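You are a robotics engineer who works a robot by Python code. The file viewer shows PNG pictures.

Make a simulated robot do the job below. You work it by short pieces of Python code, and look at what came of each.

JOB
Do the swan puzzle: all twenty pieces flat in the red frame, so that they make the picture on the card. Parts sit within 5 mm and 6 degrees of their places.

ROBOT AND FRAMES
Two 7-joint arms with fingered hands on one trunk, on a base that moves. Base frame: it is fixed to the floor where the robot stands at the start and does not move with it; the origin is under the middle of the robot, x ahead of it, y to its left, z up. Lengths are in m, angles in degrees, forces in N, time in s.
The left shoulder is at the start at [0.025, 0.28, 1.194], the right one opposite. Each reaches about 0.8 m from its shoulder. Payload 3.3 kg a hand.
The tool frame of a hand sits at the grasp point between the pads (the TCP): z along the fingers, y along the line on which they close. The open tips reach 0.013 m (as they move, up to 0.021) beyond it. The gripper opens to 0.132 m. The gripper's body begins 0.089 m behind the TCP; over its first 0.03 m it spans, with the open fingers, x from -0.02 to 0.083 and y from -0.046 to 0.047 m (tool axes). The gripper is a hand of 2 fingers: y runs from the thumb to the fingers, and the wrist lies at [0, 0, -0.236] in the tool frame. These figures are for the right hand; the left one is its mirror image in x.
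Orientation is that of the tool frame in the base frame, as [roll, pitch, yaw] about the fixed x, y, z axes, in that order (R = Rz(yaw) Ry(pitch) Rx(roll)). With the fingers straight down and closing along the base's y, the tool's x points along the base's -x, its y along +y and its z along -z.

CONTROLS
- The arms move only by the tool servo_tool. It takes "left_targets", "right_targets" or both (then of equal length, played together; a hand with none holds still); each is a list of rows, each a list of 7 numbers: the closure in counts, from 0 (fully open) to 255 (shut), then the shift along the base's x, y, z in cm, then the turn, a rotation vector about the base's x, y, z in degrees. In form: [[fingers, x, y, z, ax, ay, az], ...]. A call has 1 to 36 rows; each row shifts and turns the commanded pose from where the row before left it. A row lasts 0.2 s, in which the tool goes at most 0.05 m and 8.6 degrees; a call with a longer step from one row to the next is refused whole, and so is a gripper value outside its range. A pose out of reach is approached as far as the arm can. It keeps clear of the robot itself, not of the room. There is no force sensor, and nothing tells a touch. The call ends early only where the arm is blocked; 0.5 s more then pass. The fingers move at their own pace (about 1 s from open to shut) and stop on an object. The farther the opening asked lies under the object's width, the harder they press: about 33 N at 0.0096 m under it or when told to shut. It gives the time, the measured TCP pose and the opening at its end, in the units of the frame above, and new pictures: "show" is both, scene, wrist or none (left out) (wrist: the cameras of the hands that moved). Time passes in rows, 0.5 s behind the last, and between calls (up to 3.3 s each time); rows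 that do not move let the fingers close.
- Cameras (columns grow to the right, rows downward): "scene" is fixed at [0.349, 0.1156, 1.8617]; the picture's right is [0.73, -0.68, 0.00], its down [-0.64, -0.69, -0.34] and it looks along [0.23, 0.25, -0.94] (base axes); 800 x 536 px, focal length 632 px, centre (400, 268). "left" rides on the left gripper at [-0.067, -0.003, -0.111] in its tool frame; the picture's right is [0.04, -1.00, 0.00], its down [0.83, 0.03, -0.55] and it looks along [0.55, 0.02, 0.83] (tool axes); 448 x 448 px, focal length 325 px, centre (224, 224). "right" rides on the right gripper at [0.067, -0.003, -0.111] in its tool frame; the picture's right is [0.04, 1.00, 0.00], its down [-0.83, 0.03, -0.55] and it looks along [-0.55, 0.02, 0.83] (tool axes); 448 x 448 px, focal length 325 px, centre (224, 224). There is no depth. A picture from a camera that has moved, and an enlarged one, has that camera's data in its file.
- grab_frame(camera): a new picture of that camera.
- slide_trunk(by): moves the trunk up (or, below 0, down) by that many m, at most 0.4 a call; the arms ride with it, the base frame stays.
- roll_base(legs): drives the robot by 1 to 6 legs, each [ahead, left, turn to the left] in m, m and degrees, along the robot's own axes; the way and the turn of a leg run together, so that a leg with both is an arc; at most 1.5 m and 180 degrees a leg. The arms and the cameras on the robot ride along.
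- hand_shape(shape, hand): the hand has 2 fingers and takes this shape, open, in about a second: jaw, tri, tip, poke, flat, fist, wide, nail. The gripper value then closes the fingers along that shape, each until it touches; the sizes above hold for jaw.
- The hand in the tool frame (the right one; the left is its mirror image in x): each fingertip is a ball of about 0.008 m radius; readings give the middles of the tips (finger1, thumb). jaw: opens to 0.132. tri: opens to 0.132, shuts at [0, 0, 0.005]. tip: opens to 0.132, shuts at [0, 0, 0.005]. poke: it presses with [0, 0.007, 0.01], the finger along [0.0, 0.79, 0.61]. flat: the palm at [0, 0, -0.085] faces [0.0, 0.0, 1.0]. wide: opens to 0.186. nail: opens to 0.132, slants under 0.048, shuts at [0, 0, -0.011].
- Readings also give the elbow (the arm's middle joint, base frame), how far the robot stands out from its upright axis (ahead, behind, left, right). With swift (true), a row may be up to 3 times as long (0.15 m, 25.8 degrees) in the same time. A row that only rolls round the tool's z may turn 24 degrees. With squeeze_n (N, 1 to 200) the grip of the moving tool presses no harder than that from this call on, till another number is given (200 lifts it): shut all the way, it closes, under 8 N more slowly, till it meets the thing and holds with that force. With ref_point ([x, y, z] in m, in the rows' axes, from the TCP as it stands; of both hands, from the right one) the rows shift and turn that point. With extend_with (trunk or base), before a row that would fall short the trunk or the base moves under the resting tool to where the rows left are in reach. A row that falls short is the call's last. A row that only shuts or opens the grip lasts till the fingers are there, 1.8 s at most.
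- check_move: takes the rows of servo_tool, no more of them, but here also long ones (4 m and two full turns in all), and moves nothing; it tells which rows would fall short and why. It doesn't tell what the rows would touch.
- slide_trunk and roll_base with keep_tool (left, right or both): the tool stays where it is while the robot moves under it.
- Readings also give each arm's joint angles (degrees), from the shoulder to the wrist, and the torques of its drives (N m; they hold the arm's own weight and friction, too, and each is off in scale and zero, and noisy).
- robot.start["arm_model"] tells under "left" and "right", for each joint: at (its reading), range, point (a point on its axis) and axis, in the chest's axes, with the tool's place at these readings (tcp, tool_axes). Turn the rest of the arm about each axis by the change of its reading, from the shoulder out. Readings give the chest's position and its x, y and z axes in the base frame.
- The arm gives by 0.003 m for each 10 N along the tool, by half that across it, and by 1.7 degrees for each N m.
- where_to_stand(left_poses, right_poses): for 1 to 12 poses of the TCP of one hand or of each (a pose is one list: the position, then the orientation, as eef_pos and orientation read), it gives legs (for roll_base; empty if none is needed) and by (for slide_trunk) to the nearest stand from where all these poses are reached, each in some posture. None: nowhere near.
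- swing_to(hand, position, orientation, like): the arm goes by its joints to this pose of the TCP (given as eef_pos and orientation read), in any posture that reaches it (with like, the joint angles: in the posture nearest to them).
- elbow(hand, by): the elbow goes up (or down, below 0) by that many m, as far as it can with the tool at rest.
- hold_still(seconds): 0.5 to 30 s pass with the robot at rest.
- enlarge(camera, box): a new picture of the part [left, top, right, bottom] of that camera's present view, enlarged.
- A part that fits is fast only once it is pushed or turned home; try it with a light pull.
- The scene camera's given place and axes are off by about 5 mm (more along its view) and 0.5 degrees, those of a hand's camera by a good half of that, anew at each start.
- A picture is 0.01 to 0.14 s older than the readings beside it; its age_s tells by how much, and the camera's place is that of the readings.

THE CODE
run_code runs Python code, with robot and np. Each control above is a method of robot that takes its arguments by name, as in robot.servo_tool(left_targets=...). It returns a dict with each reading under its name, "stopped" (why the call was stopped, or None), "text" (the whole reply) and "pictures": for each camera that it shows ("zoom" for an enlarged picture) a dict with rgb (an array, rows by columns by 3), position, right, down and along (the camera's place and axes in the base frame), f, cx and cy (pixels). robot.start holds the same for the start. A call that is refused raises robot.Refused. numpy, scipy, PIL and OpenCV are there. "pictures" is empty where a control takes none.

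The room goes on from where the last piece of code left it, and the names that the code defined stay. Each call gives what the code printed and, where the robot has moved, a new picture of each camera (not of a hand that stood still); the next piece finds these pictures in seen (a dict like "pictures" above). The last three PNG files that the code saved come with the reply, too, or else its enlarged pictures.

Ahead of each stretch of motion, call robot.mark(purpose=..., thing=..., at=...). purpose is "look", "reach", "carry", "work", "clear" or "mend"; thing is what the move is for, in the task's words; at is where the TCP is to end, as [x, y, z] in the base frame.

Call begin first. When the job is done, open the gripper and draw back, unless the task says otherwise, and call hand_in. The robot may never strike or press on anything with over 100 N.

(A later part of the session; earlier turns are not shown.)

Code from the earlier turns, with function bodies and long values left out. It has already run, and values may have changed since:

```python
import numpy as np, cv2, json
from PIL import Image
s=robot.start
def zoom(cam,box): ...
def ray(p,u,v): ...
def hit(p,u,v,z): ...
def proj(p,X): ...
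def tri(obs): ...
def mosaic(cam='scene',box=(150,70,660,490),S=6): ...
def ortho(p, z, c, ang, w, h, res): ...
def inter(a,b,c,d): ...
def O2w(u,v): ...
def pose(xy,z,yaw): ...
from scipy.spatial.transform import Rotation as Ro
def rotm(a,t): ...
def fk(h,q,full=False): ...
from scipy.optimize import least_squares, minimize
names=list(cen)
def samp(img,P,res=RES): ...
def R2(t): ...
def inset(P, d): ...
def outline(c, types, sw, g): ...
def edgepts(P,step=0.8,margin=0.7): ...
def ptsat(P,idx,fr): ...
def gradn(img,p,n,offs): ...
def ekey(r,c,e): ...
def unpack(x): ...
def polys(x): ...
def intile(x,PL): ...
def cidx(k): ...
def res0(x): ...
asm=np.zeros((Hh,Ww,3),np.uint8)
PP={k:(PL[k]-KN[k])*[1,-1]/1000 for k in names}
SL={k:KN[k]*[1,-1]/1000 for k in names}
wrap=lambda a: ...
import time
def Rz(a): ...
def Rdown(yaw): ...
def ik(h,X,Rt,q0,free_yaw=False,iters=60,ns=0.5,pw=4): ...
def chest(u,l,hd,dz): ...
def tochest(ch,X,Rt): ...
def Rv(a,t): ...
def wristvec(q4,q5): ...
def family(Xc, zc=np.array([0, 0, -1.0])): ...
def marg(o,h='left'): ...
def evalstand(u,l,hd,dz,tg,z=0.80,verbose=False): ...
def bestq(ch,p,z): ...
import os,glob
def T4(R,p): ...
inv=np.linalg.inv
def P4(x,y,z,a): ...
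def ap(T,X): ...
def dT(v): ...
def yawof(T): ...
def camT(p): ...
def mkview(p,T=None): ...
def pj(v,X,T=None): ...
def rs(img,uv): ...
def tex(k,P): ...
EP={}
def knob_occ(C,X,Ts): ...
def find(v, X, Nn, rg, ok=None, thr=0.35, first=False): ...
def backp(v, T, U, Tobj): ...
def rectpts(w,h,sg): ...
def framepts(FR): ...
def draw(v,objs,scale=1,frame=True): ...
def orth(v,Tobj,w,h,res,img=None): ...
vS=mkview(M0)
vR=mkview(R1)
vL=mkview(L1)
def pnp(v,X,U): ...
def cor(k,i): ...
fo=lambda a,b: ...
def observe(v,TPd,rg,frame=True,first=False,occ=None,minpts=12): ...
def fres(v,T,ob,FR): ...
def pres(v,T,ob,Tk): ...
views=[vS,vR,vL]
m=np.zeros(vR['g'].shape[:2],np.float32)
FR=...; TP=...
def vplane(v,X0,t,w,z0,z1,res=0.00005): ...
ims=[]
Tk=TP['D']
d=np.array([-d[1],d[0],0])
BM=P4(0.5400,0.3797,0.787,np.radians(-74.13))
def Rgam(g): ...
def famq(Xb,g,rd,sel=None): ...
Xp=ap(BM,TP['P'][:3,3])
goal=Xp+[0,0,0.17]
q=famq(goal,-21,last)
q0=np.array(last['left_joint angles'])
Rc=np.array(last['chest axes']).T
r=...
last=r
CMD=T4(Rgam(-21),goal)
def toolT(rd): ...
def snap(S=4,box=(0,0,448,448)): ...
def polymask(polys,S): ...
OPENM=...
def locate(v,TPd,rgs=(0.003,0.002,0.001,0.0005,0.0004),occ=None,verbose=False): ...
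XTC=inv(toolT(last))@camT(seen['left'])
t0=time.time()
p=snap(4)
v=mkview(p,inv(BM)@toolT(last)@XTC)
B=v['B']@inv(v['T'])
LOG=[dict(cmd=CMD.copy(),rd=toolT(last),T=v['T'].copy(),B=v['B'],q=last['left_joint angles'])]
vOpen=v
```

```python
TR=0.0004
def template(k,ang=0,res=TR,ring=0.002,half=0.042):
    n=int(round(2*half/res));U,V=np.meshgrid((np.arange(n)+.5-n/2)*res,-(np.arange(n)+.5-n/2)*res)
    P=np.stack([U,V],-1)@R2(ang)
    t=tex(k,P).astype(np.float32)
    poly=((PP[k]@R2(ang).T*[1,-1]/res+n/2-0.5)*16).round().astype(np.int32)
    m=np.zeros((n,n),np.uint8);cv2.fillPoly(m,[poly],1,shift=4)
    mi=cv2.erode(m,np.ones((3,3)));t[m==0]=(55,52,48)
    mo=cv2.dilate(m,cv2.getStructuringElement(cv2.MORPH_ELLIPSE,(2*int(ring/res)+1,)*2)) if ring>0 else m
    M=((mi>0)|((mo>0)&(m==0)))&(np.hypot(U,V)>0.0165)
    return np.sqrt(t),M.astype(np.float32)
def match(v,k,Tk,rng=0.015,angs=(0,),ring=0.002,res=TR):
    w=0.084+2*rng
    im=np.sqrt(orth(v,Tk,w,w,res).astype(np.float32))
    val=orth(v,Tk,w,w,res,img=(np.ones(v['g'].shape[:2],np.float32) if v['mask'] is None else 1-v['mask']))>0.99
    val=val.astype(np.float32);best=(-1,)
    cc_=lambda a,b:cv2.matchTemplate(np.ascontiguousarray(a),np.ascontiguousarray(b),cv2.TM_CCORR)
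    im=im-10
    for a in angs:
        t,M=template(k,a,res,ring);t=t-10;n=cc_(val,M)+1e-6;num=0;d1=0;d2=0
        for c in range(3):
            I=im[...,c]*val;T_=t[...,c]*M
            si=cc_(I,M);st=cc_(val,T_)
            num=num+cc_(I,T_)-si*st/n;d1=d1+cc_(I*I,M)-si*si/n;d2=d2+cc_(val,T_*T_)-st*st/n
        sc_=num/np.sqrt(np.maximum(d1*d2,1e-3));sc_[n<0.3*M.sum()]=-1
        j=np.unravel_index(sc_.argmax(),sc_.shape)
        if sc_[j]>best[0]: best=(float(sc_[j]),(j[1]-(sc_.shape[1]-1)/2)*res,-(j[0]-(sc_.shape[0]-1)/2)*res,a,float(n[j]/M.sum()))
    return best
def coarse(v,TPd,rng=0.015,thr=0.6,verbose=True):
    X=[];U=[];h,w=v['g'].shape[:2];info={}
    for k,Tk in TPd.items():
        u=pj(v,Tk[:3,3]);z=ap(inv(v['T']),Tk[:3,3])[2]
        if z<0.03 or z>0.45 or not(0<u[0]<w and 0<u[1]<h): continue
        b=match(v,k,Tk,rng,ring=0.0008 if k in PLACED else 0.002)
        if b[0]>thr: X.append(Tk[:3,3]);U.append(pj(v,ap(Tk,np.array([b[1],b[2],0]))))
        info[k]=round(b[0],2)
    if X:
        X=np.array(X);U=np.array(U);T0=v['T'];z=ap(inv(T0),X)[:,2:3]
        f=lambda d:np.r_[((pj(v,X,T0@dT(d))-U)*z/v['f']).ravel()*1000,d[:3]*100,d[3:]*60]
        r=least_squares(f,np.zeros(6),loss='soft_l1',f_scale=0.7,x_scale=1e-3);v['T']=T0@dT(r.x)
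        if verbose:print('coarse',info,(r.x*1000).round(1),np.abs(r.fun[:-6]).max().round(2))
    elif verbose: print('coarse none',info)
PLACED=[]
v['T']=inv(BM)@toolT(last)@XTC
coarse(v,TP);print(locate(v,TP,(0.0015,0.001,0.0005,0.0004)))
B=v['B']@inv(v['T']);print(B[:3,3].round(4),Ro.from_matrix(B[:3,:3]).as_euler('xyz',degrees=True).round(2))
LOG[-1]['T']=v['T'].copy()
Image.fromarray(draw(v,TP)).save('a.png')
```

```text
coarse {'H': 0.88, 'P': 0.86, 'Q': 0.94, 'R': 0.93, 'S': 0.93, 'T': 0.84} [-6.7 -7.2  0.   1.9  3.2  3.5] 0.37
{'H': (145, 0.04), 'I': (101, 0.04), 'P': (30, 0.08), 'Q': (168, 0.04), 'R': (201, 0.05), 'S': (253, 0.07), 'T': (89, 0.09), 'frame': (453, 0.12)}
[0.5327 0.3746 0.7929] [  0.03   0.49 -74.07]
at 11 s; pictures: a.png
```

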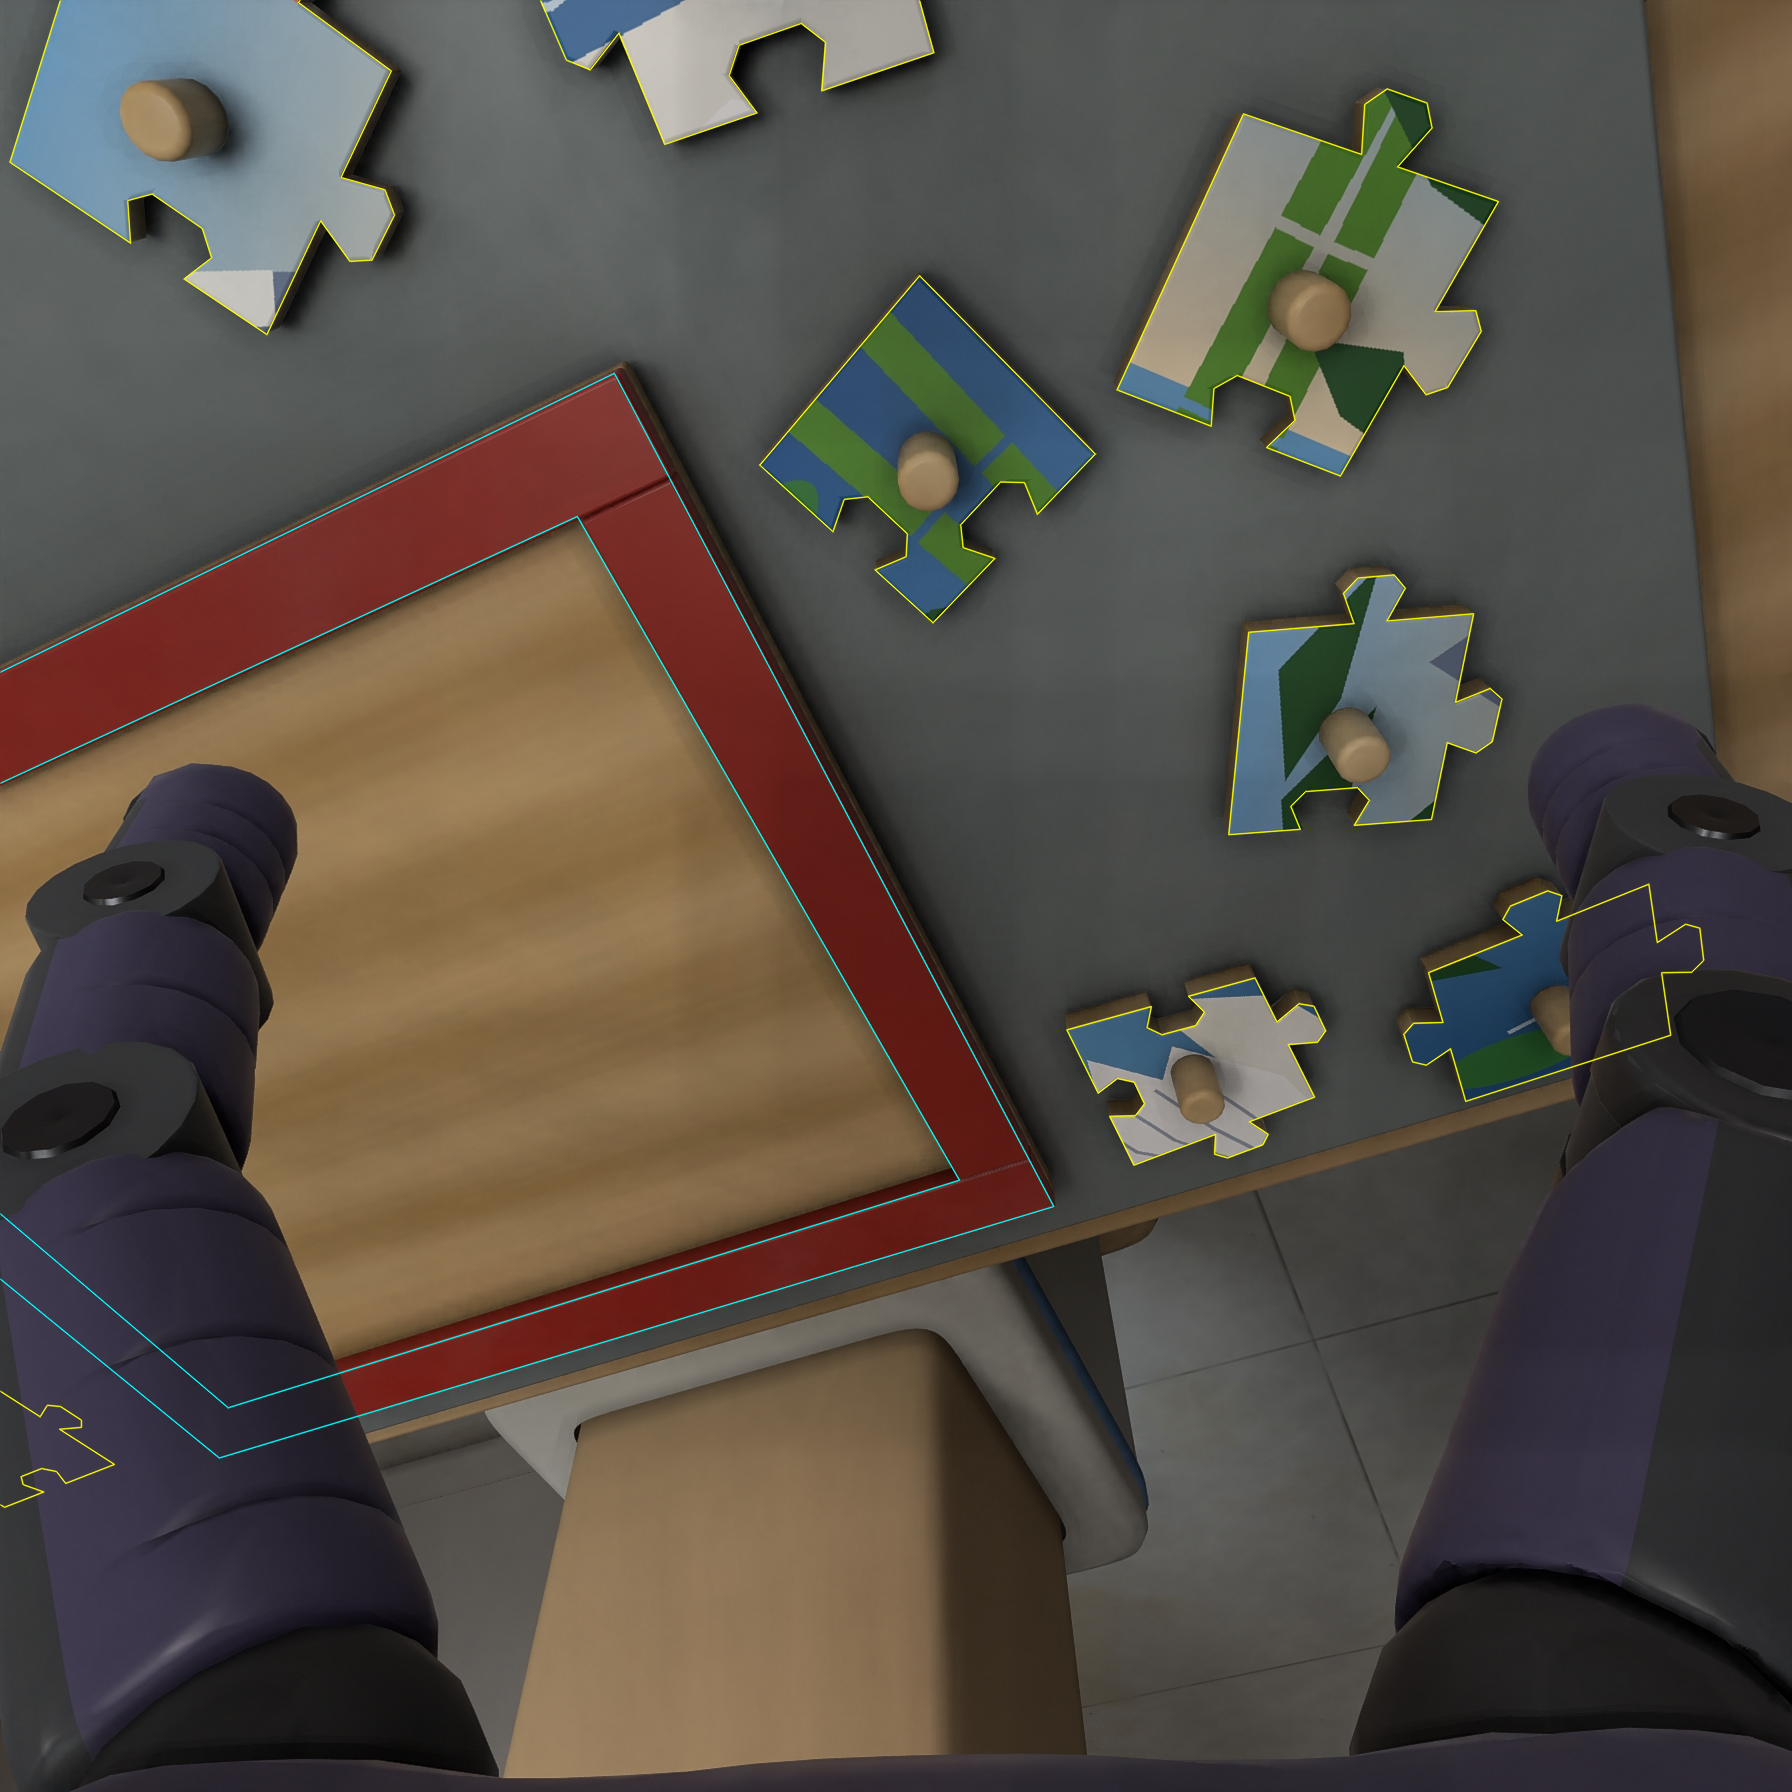

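```python
def ss(t): t=np.clip(t,0,1);return t*t*(3-2*t)
def ease(t,a=0.25):
    # trapezoid speed profile 0..1
    t=np.clip(t,0,1);vm=1/(1-a)
    return np.where(t<a,vm*t*t/(2*a),np.where(t>1-a,1-vm*(1-t)**2/(2*a),vm*(t-a/2)))
def torows(Ts,grips):
    rows=[];T0=CMD
    for Tn,g in zip(Ts,grips):
        rows.append([float(g),*[float(a) for a in (Tn[:3,3]-T0[:3,3])*100],*[float(a) for a in np.degrees(Ro.from_matrix(Tn[:3,:3]@T0[:3,:3].T).as_rotvec())]]);T0=Tn
    return rows
def go(Ts,grips,check=True,**kw):
    global CMD,last
    if np.isscalar(grips):grips=[grips]*len(Ts)
    rows=torows(Ts,grips)
    if check:
        c=robot.check_move(left_targets=rows)['text']
        if 'fall short' in c and 'no row' not in c: print(c);raise Exception('check')
    r=robot.servo_tool(left_targets=rows,**kw);last=r;CMD=Ts[-1].copy()
    e=toolT(r);d=(e[:3,3]-CMD[:3,3])*1000;a=np.degrees(Ro.from_matrix(e[:3,:3]@CMD[:3,:3].T).as_rotvec())
    print('t',r['time_s'],'rows',len(rows),'stop',r['stopped'],'err',d.round(1),a.round(1),'w',r['left_grip_width'],'q',r['left_joint angles'])
    ex=[k for k in r if k not in s and k!='pictures']
    if ex:print({k:r[k] for k in ex})
    return r
def line(T1,n,T0=None):
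    T0=CMD if T0 is None else T0;rv=Ro.from_matrix(T1[:3,:3]@T0[:3,:3].T).as_rotvec()
    return [T4(Ro.from_rotvec(rv*t).as_matrix()@T0[:3,:3],T0[:3,3]+(T1[:3,3]-T0[:3,3])*t) for t in ease(np.arange(1,n+1)/n,0.3)]
Xp=ap(v['B']@inv(v['T']),TP['P'][:3,3]);print(Xp)
T1=T4(Rgam(-21),[Xp[0],Xp[1],0.845])
print(robot.check_move(left_targets=torows(line(T1,6),[200]*6))['text'])
r=go(line(T1,6),200,check=False);print(r['left_fingertips'])
p=snap(4);v=mkview(p,LOG[-1]['T']@inv(LOG[-1]['B'])@camT(p))
Image.fromarray(draw(v,TP)).save('a.png')
```

```text
[0.67198985 0.20184893 0.79116814]
every row is in reach
left fingertips at the last pose, as now bent (base frame): [[0.679, 0.275, 0.84], [0.665, 0.127, 0.84]]
t 12.4 rows 6 stop None err [1.  0.6 0.6] [ 0.1 -0.   0. ] w 0.044 q [65.5, 65.7, -120.4, 98.4, -38.1, -16.6, -83.4]
{"left joints allow a turn about the tool's z of": [90.0, -260.0]}
[[0.0003, 0.0264, 0.0062], [-0.0002, -0.0361, 0.005]]
at 13 s; pictures: scene, left, a.png
```

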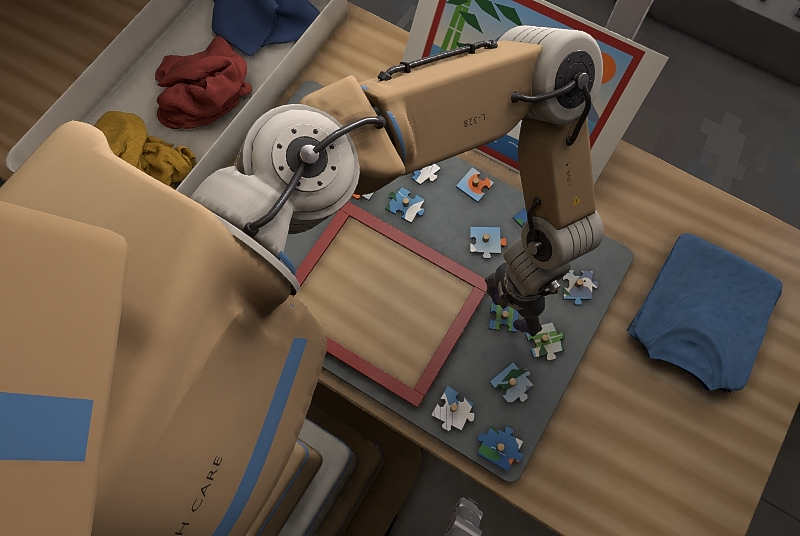

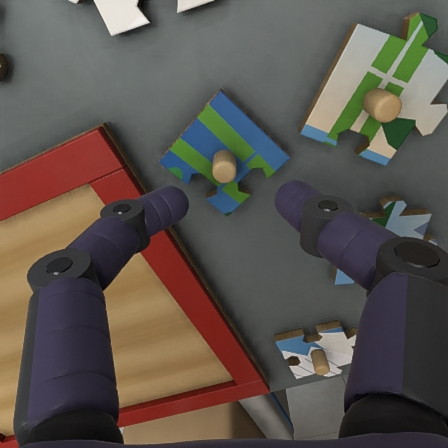

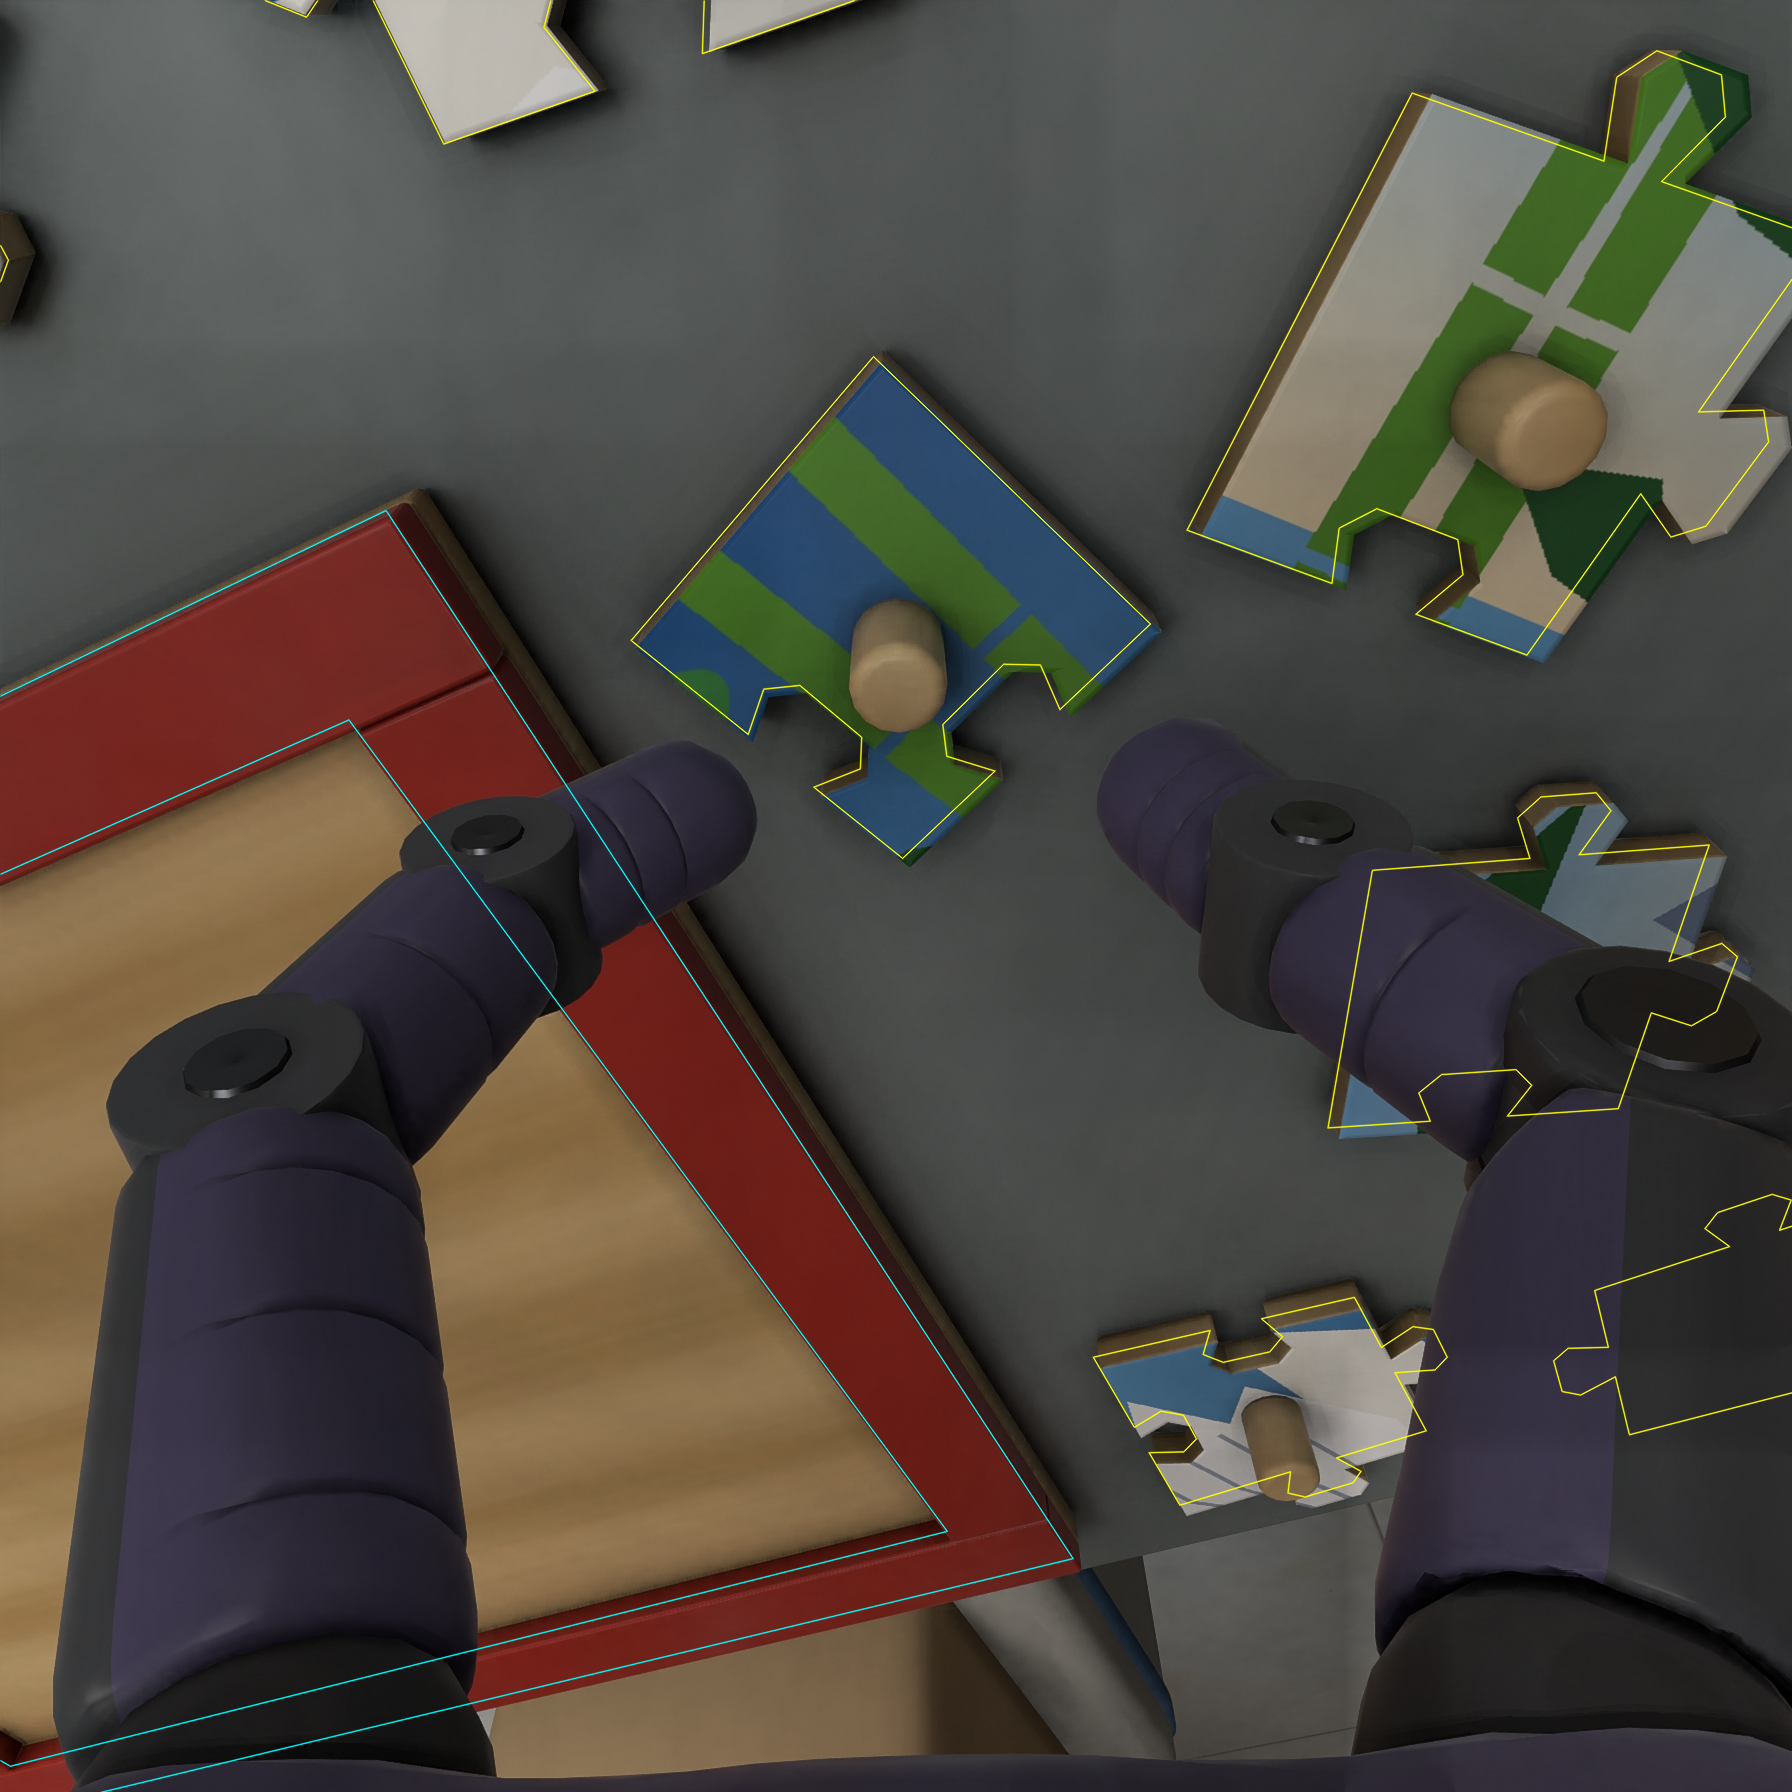

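```python
def find(v,X,Nn,rg,ok=None,thr=0.3,first=False):
    offs=np.linspace(-rg,rg,max(15,int(2*rg/0.00003)|1) if rg<0.0012 else 81)
    u0=pj(v,X);du=(pj(v,X+Nn*1e-4)-u0)/1e-4;L=np.linalg.norm(du,axis=1,keepdims=True)
    U=u0[:,None]+du[:,None]*offs[None,:,None];e=(du/L)[:,None]*1.3
    G=np.linalg.norm(rs(v['g'],U+e)-rs(v['g'],U-e),axis=-1)
    if first:
        pk=np.zeros_like(G,bool);pk[:,1:-1]=(G[:,1:-1]>=G[:,:-2])&(G[:,1:-1]>=G[:,2:])&(G[:,1:-1]>np.maximum(thr,0.5*G.max(1,keepdims=True)))
        j=pk.argmax(1)
    else: j=G.argmax(1)
    h,w=v['g'].shape[:2];i=np.arange(len(X))
    good=(j>0)&(j<len(offs)-1)&(G[i,j]>thr)&(U[...,0].min(1)>3)&(U[...,0].max(1)<w-3)&(U[...,1].min(1)>3)&(U[...,1].max(1)<h-3)
    good&=ap(inv(v['T']),X)[:,2]>0.02
    if v['mask'] is not None: good&=rs(v['mask'],U[:,::7])[...,0].max(1)==0
    if ok is not None: good&=ok
    return U[i,j],good
MIDM=[[(8,448),(22,255),(98,196),(170,180),(194,200),(180,232),(150,255),(108,295),(128,448)],[(268,195),(295,175),(360,195),(448,238),(448,448),(332,448),(345,350),(362,292),(296,255)],[(0,432),(448,432),(448,448),(0,448)]]
v['mask']=polymask(MIDM,4);coarse(v,TP);print(locate(v,TP,(0.0015,0.001,0.0005,0.0004)))
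LOG.append(dict(cmd=CMD.copy(),rd=toolT(last),T=v['T'].copy(),B=v['B'],q=last['left_joint angles']));vMid=v
def tipfit(v,c,r,a0,a1):
    A=np.radians(np.linspace(a0,a1,40));D=np.stack([np.cos(A),-np.sin(A)],1);R=np.arange(r-14,r+14,0.5)
    U=np.array(c)+D[:,None]*R[None,:,None];G=np.linalg.norm(rs(v['g'],U+D[:,None]*1.5)-rs(v['g'],U-D[:,None]*1.5),axis=-1)
    P=U[np.arange(40),G.argmax(1)];d=np.c_[(P-[v['cx'],v['cy']])/v['f'],np.ones(40)];d/=np.linalg.norm(d,axis=1)[:,None]
    def f(x):
        a=np.r_[x[:2],1];a/=np.linalg.norm(a);return (np.arccos(d@a)-x[2])*v['f']
    r_=least_squares(f,[(c[0]-v['cx'])/v['f'],(c[1]-v['cy'])/v['f'],r/v['f']],loss='soft_l1');a=np.r_[r_.x[:2],1]
    return a/np.linalg.norm(a),r_.x[2],r_.fun.std()
tips=[(tipfit(vMid,(678,820),78,-60,110),[0.0003,0.0264,0.0062]),(tipfit(vMid,(1180,800),82,60,210),[-0.0002,-0.0361,0.005]),
      (tipfit(vOpen,(205,848),88,-20,130),[-0.0004,0.0743,0.0048]),(tipfit(vOpen,(1625,795),93,50,200),[0,-0.0749,0.0053])]
X0=np.mean([inv(L['rd'])@L['B'] for L in LOG],0);print([ (inv(L['rd'])@L['B'])[:3,3].round(4) for L in LOG])
X0=T4(Ro.from_matrix(X0[:3,:3]).as_matrix(),[-0.067,-0.003,-0.111])
for (a,al,sd),t in tips:
    c=ap(inv(X0),np.array(t));print(a.round(4),(c/np.linalg.norm(c)).round(4),'r',round(np.sin(al)*np.linalg.norm(c)*1000,2),round(sd,2))
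LOG0=dict(cmd=None,rd=T4(Ro.from_euler('xyz',[-179.9,-0.1,105.5],degrees=True).as_matrix(),[0.5989,0.154,1.2403]),T=vL['T'].copy(),B=vL['B'])
def calib(logs,verbose=True):
    def un(x): return X0@dT(x[:6]),P4(0.535+x[6],0.377+x[7],0.793+x[8],np.radians(-74.1)+x[9])@dT(np.r_[0,0,0,x[11:13],0]),1+x[10]
    def f(x):
        X,B,sc_=un(x);R=[x[:3]/0.003,x[3:6]/0.005,[x[10]/0.02],x[11:13]/0.001]
        for L in logs:
            T=L['T'].copy();T[:3,3]*=sc_;E=inv(L['rd'])@B@T@inv(X)
            w=0.3 if L is LOG0 else 1
            R+=[w*E[:3,3]/0.0005,w*Ro.from_matrix(E[:3,:3]).as_rotvec()/0.002]
        for (a,al,sd),t in tips:
            c=ap(inv(X),np.array(t));R.append(np.cross(a,c)/0.0006)
        return np.concatenate(R)
    r=least_squares(f,np.zeros(13),x_scale=1e-3)
    if verbose:print((r.x*1000).round(1),'\n sd',(np.sqrt(np.diag(inv(r.jac.T@r.jac)))*1000).round(1),'\n',r.fun[9:].round(1))
    return un(r.x)
Xc,Bc,SC=calib([LOG0]+LOG);print(Xc[:3,3],Bc[:3,3],SC)
```

```text
coarse {'P': 0.8, 'Q': 0.9, 'R': 0.2, 'S': 0.85, 'T': -1} [-1.  -0.7  1.9  2.6 -0.3 -2.1] 0.06
{'I': (59, 0.09), 'P': (29, 0.1), 'Q': (164, 0.03), 'R': (45, 0.14), 'S': (179, 0.08), 'frame': (276, 0.1)}
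[array([-0.0686, -0.0025, -0.1115]), array([-0.0669, -0.0041, -0.1116])]
[-0.1628 -0.0587  0.9849] [-0.1925 -0.0581  0.9796] r 7.81 0.87
[ 0.214  -0.0691  0.9744] [ 0.2596 -0.0719  0.963 ] r 8.54 0.91
[-0.4651 -0.0369  0.8845] [-0.4828 -0.0403  0.8748] r 8.2 0.82
[ 0.4845 -0.072   0.8718] [ 0.4898 -0.0737  0.8687] r 8.4 0.59
[ -0.7   0.5  -6.8   2.8   3.4   4.4   4.6  -6.4   8.5  -1.6 -17.2   0.6   0.7] 
 sd [0.5 0.4 0.8 1.6 2.6 3.2 1.1 0.9 1.1 4.  3.6 0.9 0.9] 
 [-0.1  1.3  0.  -0.5 -0.1  0.1 -1.   1.5 -0.6  0.4  0.1  0.3  1.4 -1.6  0.6  0.5 -0.3 -0.2 -0.7 -4.8 -0.4  0.5  8.6  0.5  0.2  0.1  0.1  0.3 -3.9 -0.5]
[-0.070331   -0.00243411 -0.11692624] [0.53959989 0.37059142 0.80154263] 0.9827794366828793
at 13 s; pictures: none, as the robot has not moved
```

```python
r=robot.grab_frame(camera='left');print(r['text']);print(r['pictures']['left']['position'],LOG[-1]['B'][:3,3])
if 'left_fingertips' not in r:
    r=robot.hold_still(seconds=0.5);print(r['text'])
```

```text
taken
[0.7392 0.1919 0.9572] [0.7392 0.1919 0.9572]
time_s: 13.1
left_eef_pos: [0.6731, 0.2024, 0.8458]
left_orientation: [179.9, 0.0, 174.7]
left_grip_width: 0.0268
left_shape: jaw
left_fingertips: [[0.0006, 0.0174, 0.0044], [-0.0001, -0.022, 0.0039]]
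left_joint angles: [65.5, 65.8, -120.4, 98.5, -38.1, -16.6, -83.4]
left_joint torques: [6.39, 3.58, 3.24, 0.72, 0.04, -0.03, 0.01]
left_elbow: [0.7293, 0.3153, 1.309]
right_eef_pos: [0.303, 0.0545, 1.3954]
right_orientation: [-180.0, -0.1, 105.6]
right_grip_width: 0.1319
right_shape: jaw
right_fingertips: [[-0.0001, 0.0739, 0.0053], [0.0001, -0.0742, 0.0047]]
right_joint angles: [164.4, -19.4, -132.2, 71.6, 6.8, 83.6, 147.4]
right_joint torques: [7.06, 8.64, -0.11, -5.71, -0.22, -0.12, 0.05]
right_elbow: [0.0452, 0.1577, 1.6354]
trunk travel left (down, up): [-0.664, 0.097]
robot x, y, heading: [0.1767, 0.3097, -74.3]
stands out: [0.328, 0.28, 0.608, 0.343]
chest position: [0.1803, 0.3057, 1.381]
chest axes: [[0.2691, -0.9631, -0.0039], [0.9631, 0.2691, -0.0026], [0.0035, -0.0031, 1.0]]
at 13 s; pictures: scene, left
```

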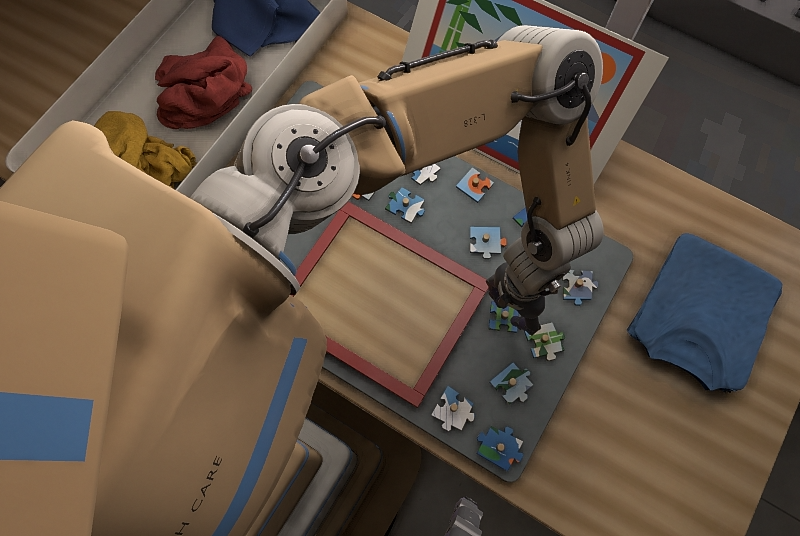

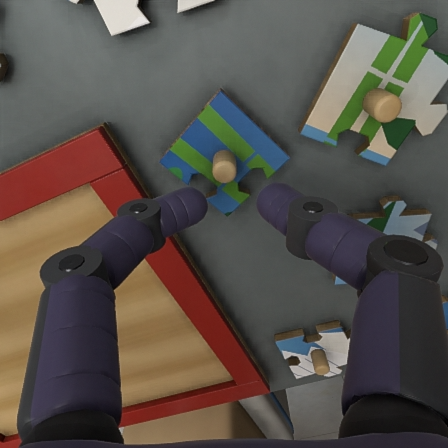

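```python
last=r
p=snap(4);v=mkview(p,LOG[-1]['T'].copy())
PREM=[[(12,448),(28,262),(108,202),(190,181),(214,200),(200,230),(165,255),(112,295),(128,448)],[(250,198),(275,177),(340,195),(448,238),(448,448),(332,448),(342,350),(352,292),(280,255)],[(0,432),(448,432),(448,448),(0,448)]]
v['mask']=polymask(PREM,4);print(locate(v,TP,(0.001,0.0005,0.0004)));print((inv(LOG[-1]['T'])@v['T'])[:3,3]*1000)
LOG[-1]=dict(cmd=CMD.copy(),rd=toolT(last),T=v['T'].copy(),B=v['B'],q=last['left_joint angles']);vPre=v
tips=[(tipfit(v,(750,826),78,-70,100),last['left_fingertips'][0]),(tipfit(v,(1110,812),82,70,220),last['left_fingertips'][1])]+tips[2:]
for (a,al,sd),t in tips:
    c=ap(inv(X0),np.array(t));print(a.round(4),(c/np.linalg.norm(c)).round(4),'r',round(np.sin(al)*np.linalg.norm(c)*1000,2),round(sd,2))
Xc,Bc,SC=calib([LOG0]+LOG);print(Xc[:3,3],Bc[:3,3],SC)
Image.fromarray(draw(v,TP)).save('a.png')
```

```text
{'I': (59, 0.09), 'P': (26, 0.08), 'Q': (164, 0.04), 'R': (38, 0.16), 'S': (161, 0.09), 'frame': (267, 0.09)}
[-0.09862741  0.01856625 -0.08036746]
[-0.1084 -0.054   0.9926] [-0.1303 -0.0525  0.9901] r 7.9 2.22
[ 0.1621 -0.0621  0.9848] [ 0.1617 -0.0651  0.9847] r 8.43 0.99
[-0.4651 -0.0369  0.8845] [-0.4828 -0.0403  0.8748] r 8.2 0.82
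[ 0.4845 -0.072   0.8718] [ 0.4898 -0.0737  0.8687] r 8.4 0.59
[ -2.3   0.4  -4.2   2.6   5.    3.2   3.6  -5.5   6.8   0.3 -18.9   0.4   0.6] 
 sd [0.5 0.4 0.8 1.6 2.6 3.2 1.1 0.9 1.1 4.1 3.6 0.9 0.9] 
 [ 0.2  0.4  0.3 -0.5 -0.1  0.1 -1.2  1.5 -0.6  0.2  0.1  0.3  1.3 -1.6  0.5  0.5 -0.3 -0.3 -0.8 -1.6 -0.2  0.3  1.3  0.   0.3  0.1  0.2  0.2  0.1 -0.1]
[-0.06912653 -0.00080742 -0.11471449] [0.53863223 0.37154869 0.79979497] 0.98113678873889
at 13 s; pictures: a.png
```

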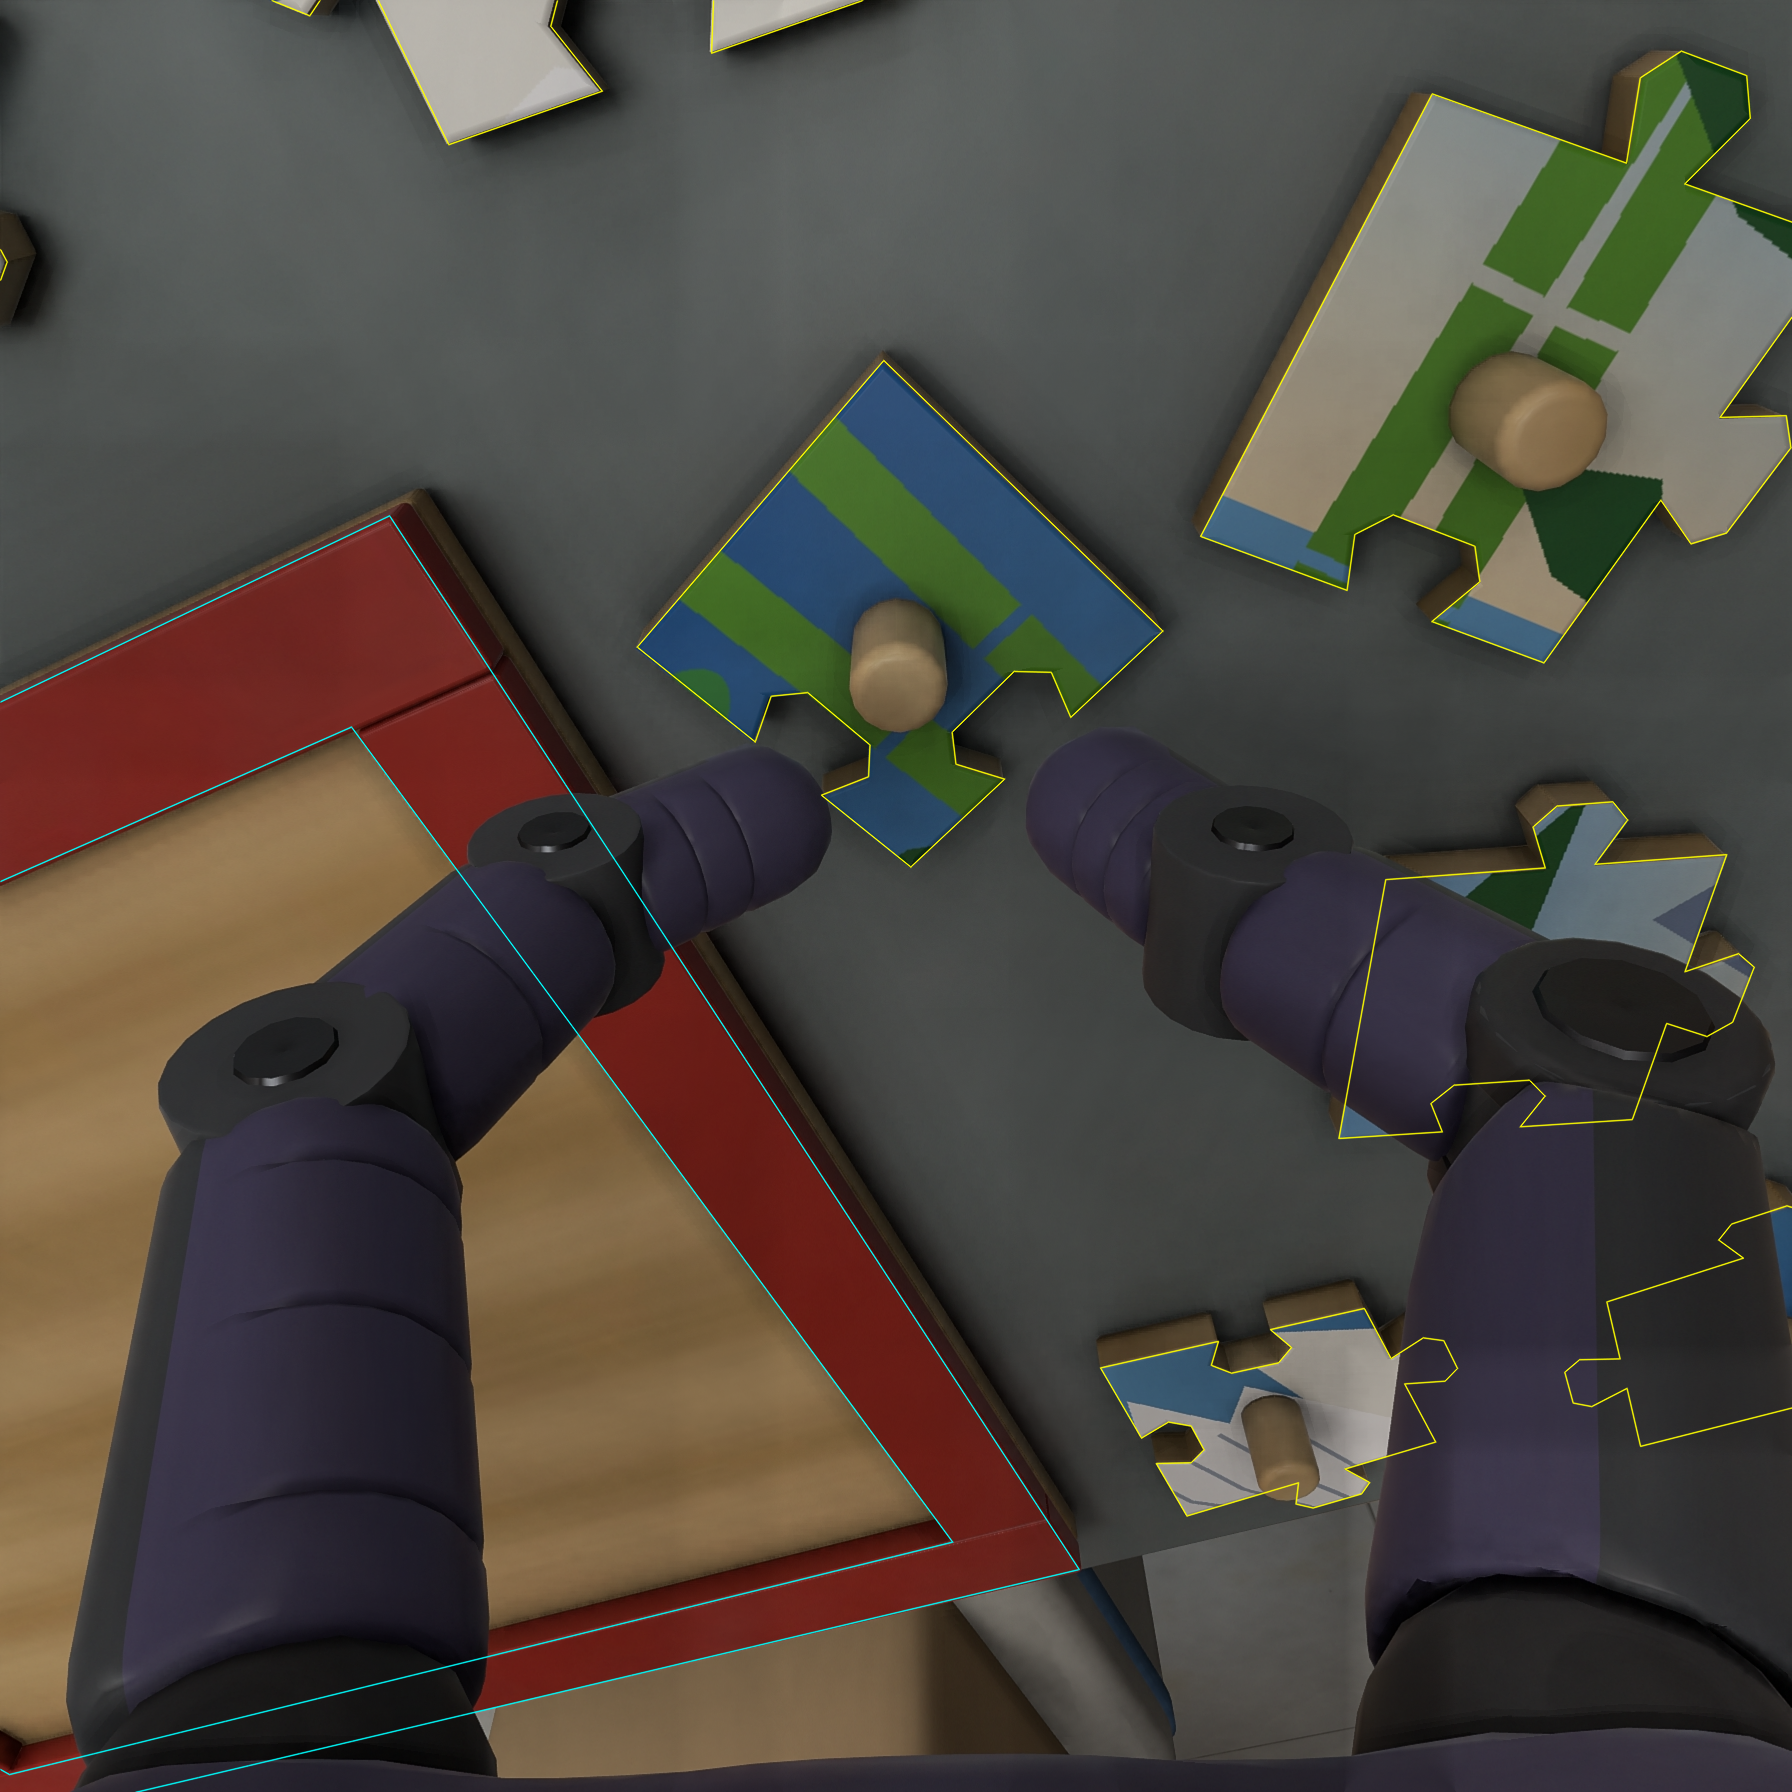

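```python
SCL=52/52.926
for k in names:
    PP[k]=PP[k]*SCL;SL[k]=SL[k]*SCL;EP[k]=(EP[k][0]*SCL,EP[k][1],EP[k][2]);TP[k][:3,3]*=SCL
FR={k:x*SCL for k,x in FR.items()}
for L in LOG+[LOG0]:L['T'][:3,3]*=SCL
for w in (vS,vR,vL,vOpen,vMid,vPre):w['T'][:3,3]*=SCL
def tex(k,P): return rs(asm,(P[...,:2]+SL[k])/SCL*[1,-1]*1000/0.16+[870,700])
KH=0.0158;KR=0.006
Xc,Bc,SC=calib([LOG0]+LOG);print(Xc[:3,3],Bc[:3,3],SC,FR)
BM=P4(*Bc[:3,3],yawof(Bc));XTC=Xc
TP0={k:T.copy() for k,T in TP.items()}
GP=np.array([0.0003,-0.0013,0.0043]);GH=0.0105
def graspshift(v,k):
    Tt=v['T']@inv(XTC);d=ap(TP[k],np.array([0,0,GH]))-ap(Tt,GP);return BM[:3,:3]@d
d=graspshift(vPre,'P');print(d*1000)
def sh(T,d): T=T.copy();T[:3,3]+=d;return T
Ts=[sh(CMD,d*[a,a,b]) for a,b in ((0.6,0.2),(1,0.55),(1,0.87),(1,1))]
r=go(Ts,200);print(r['left_fingertips'])
p=snap(4);v=mkview(p,inv(BM)@toolT(last)@XTC);v['mask']=polymask(PREM,4)
print(locate(v,TP,(0.002,0.001,0.0005,0.0004)));print(graspshift(v,'P')*1000)
LOG.append(dict(cmd=CMD.copy(),rd=toolT(last),T=v['T'].copy(),B=v['B'],q=last['left_joint angles']))
Image.fromarray(draw(v,TP)).save('a.png')
```

```text
[-2.3  0.4 -4.2  2.6  5.   3.1  3.7 -5.6  6.9  0.3 -2.   0.4  0.6] 
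 sd [0.5 0.4 0.8 1.6 2.6 3.2 1.1 0.9 1.1 4.1 3.6 0.9 0.9] 
 [ 0.2  0.4  0.4 -0.5 -0.1  0.1 -1.2  1.5 -0.5  0.2  0.1  0.3  1.3 -1.6  0.4  0.5 -0.3 -0.3 -0.8 -1.6 -0.2  0.3  1.3  0.   0.3  0.1  0.2  0.2  0.1 -0.1]
[-0.06911854 -0.00080674 -0.11470624] [0.53873746 0.37144851 0.79991707] 0.9980444188075885 {'w': np.float64(0.2617282122526183), 'h': np.float64(0.209942307958181), 'b': np.float64(0.021210416688514134), 'z': np.float64(0.005451097144745032)}
[  3.23917178   1.54930182 -31.28324674]
t 14.1 rows 4 stop None err [ 1.  -1.   1.7] [ 0.1  0.1 -0. ] w 0.0295 q [60.4, 61.8, -120.8, 91.1, -32.7, -14.5, -85.3]
{"left joints allow a turn about the tool's z of": [90.0, -270.0]}
[[0.0002, 0.0226, 0.0052], [0.0, -0.0229, 0.004]]
{'I': (76, 0.05), 'P': (17, 0.07), 'Q': (123, 0.03), 'S': (131, 0.04), 'frame': (233, 0.14)}
[-0.19948308  0.07484726  0.03021869]
at 14 s; pictures: scene, left, a.png
```

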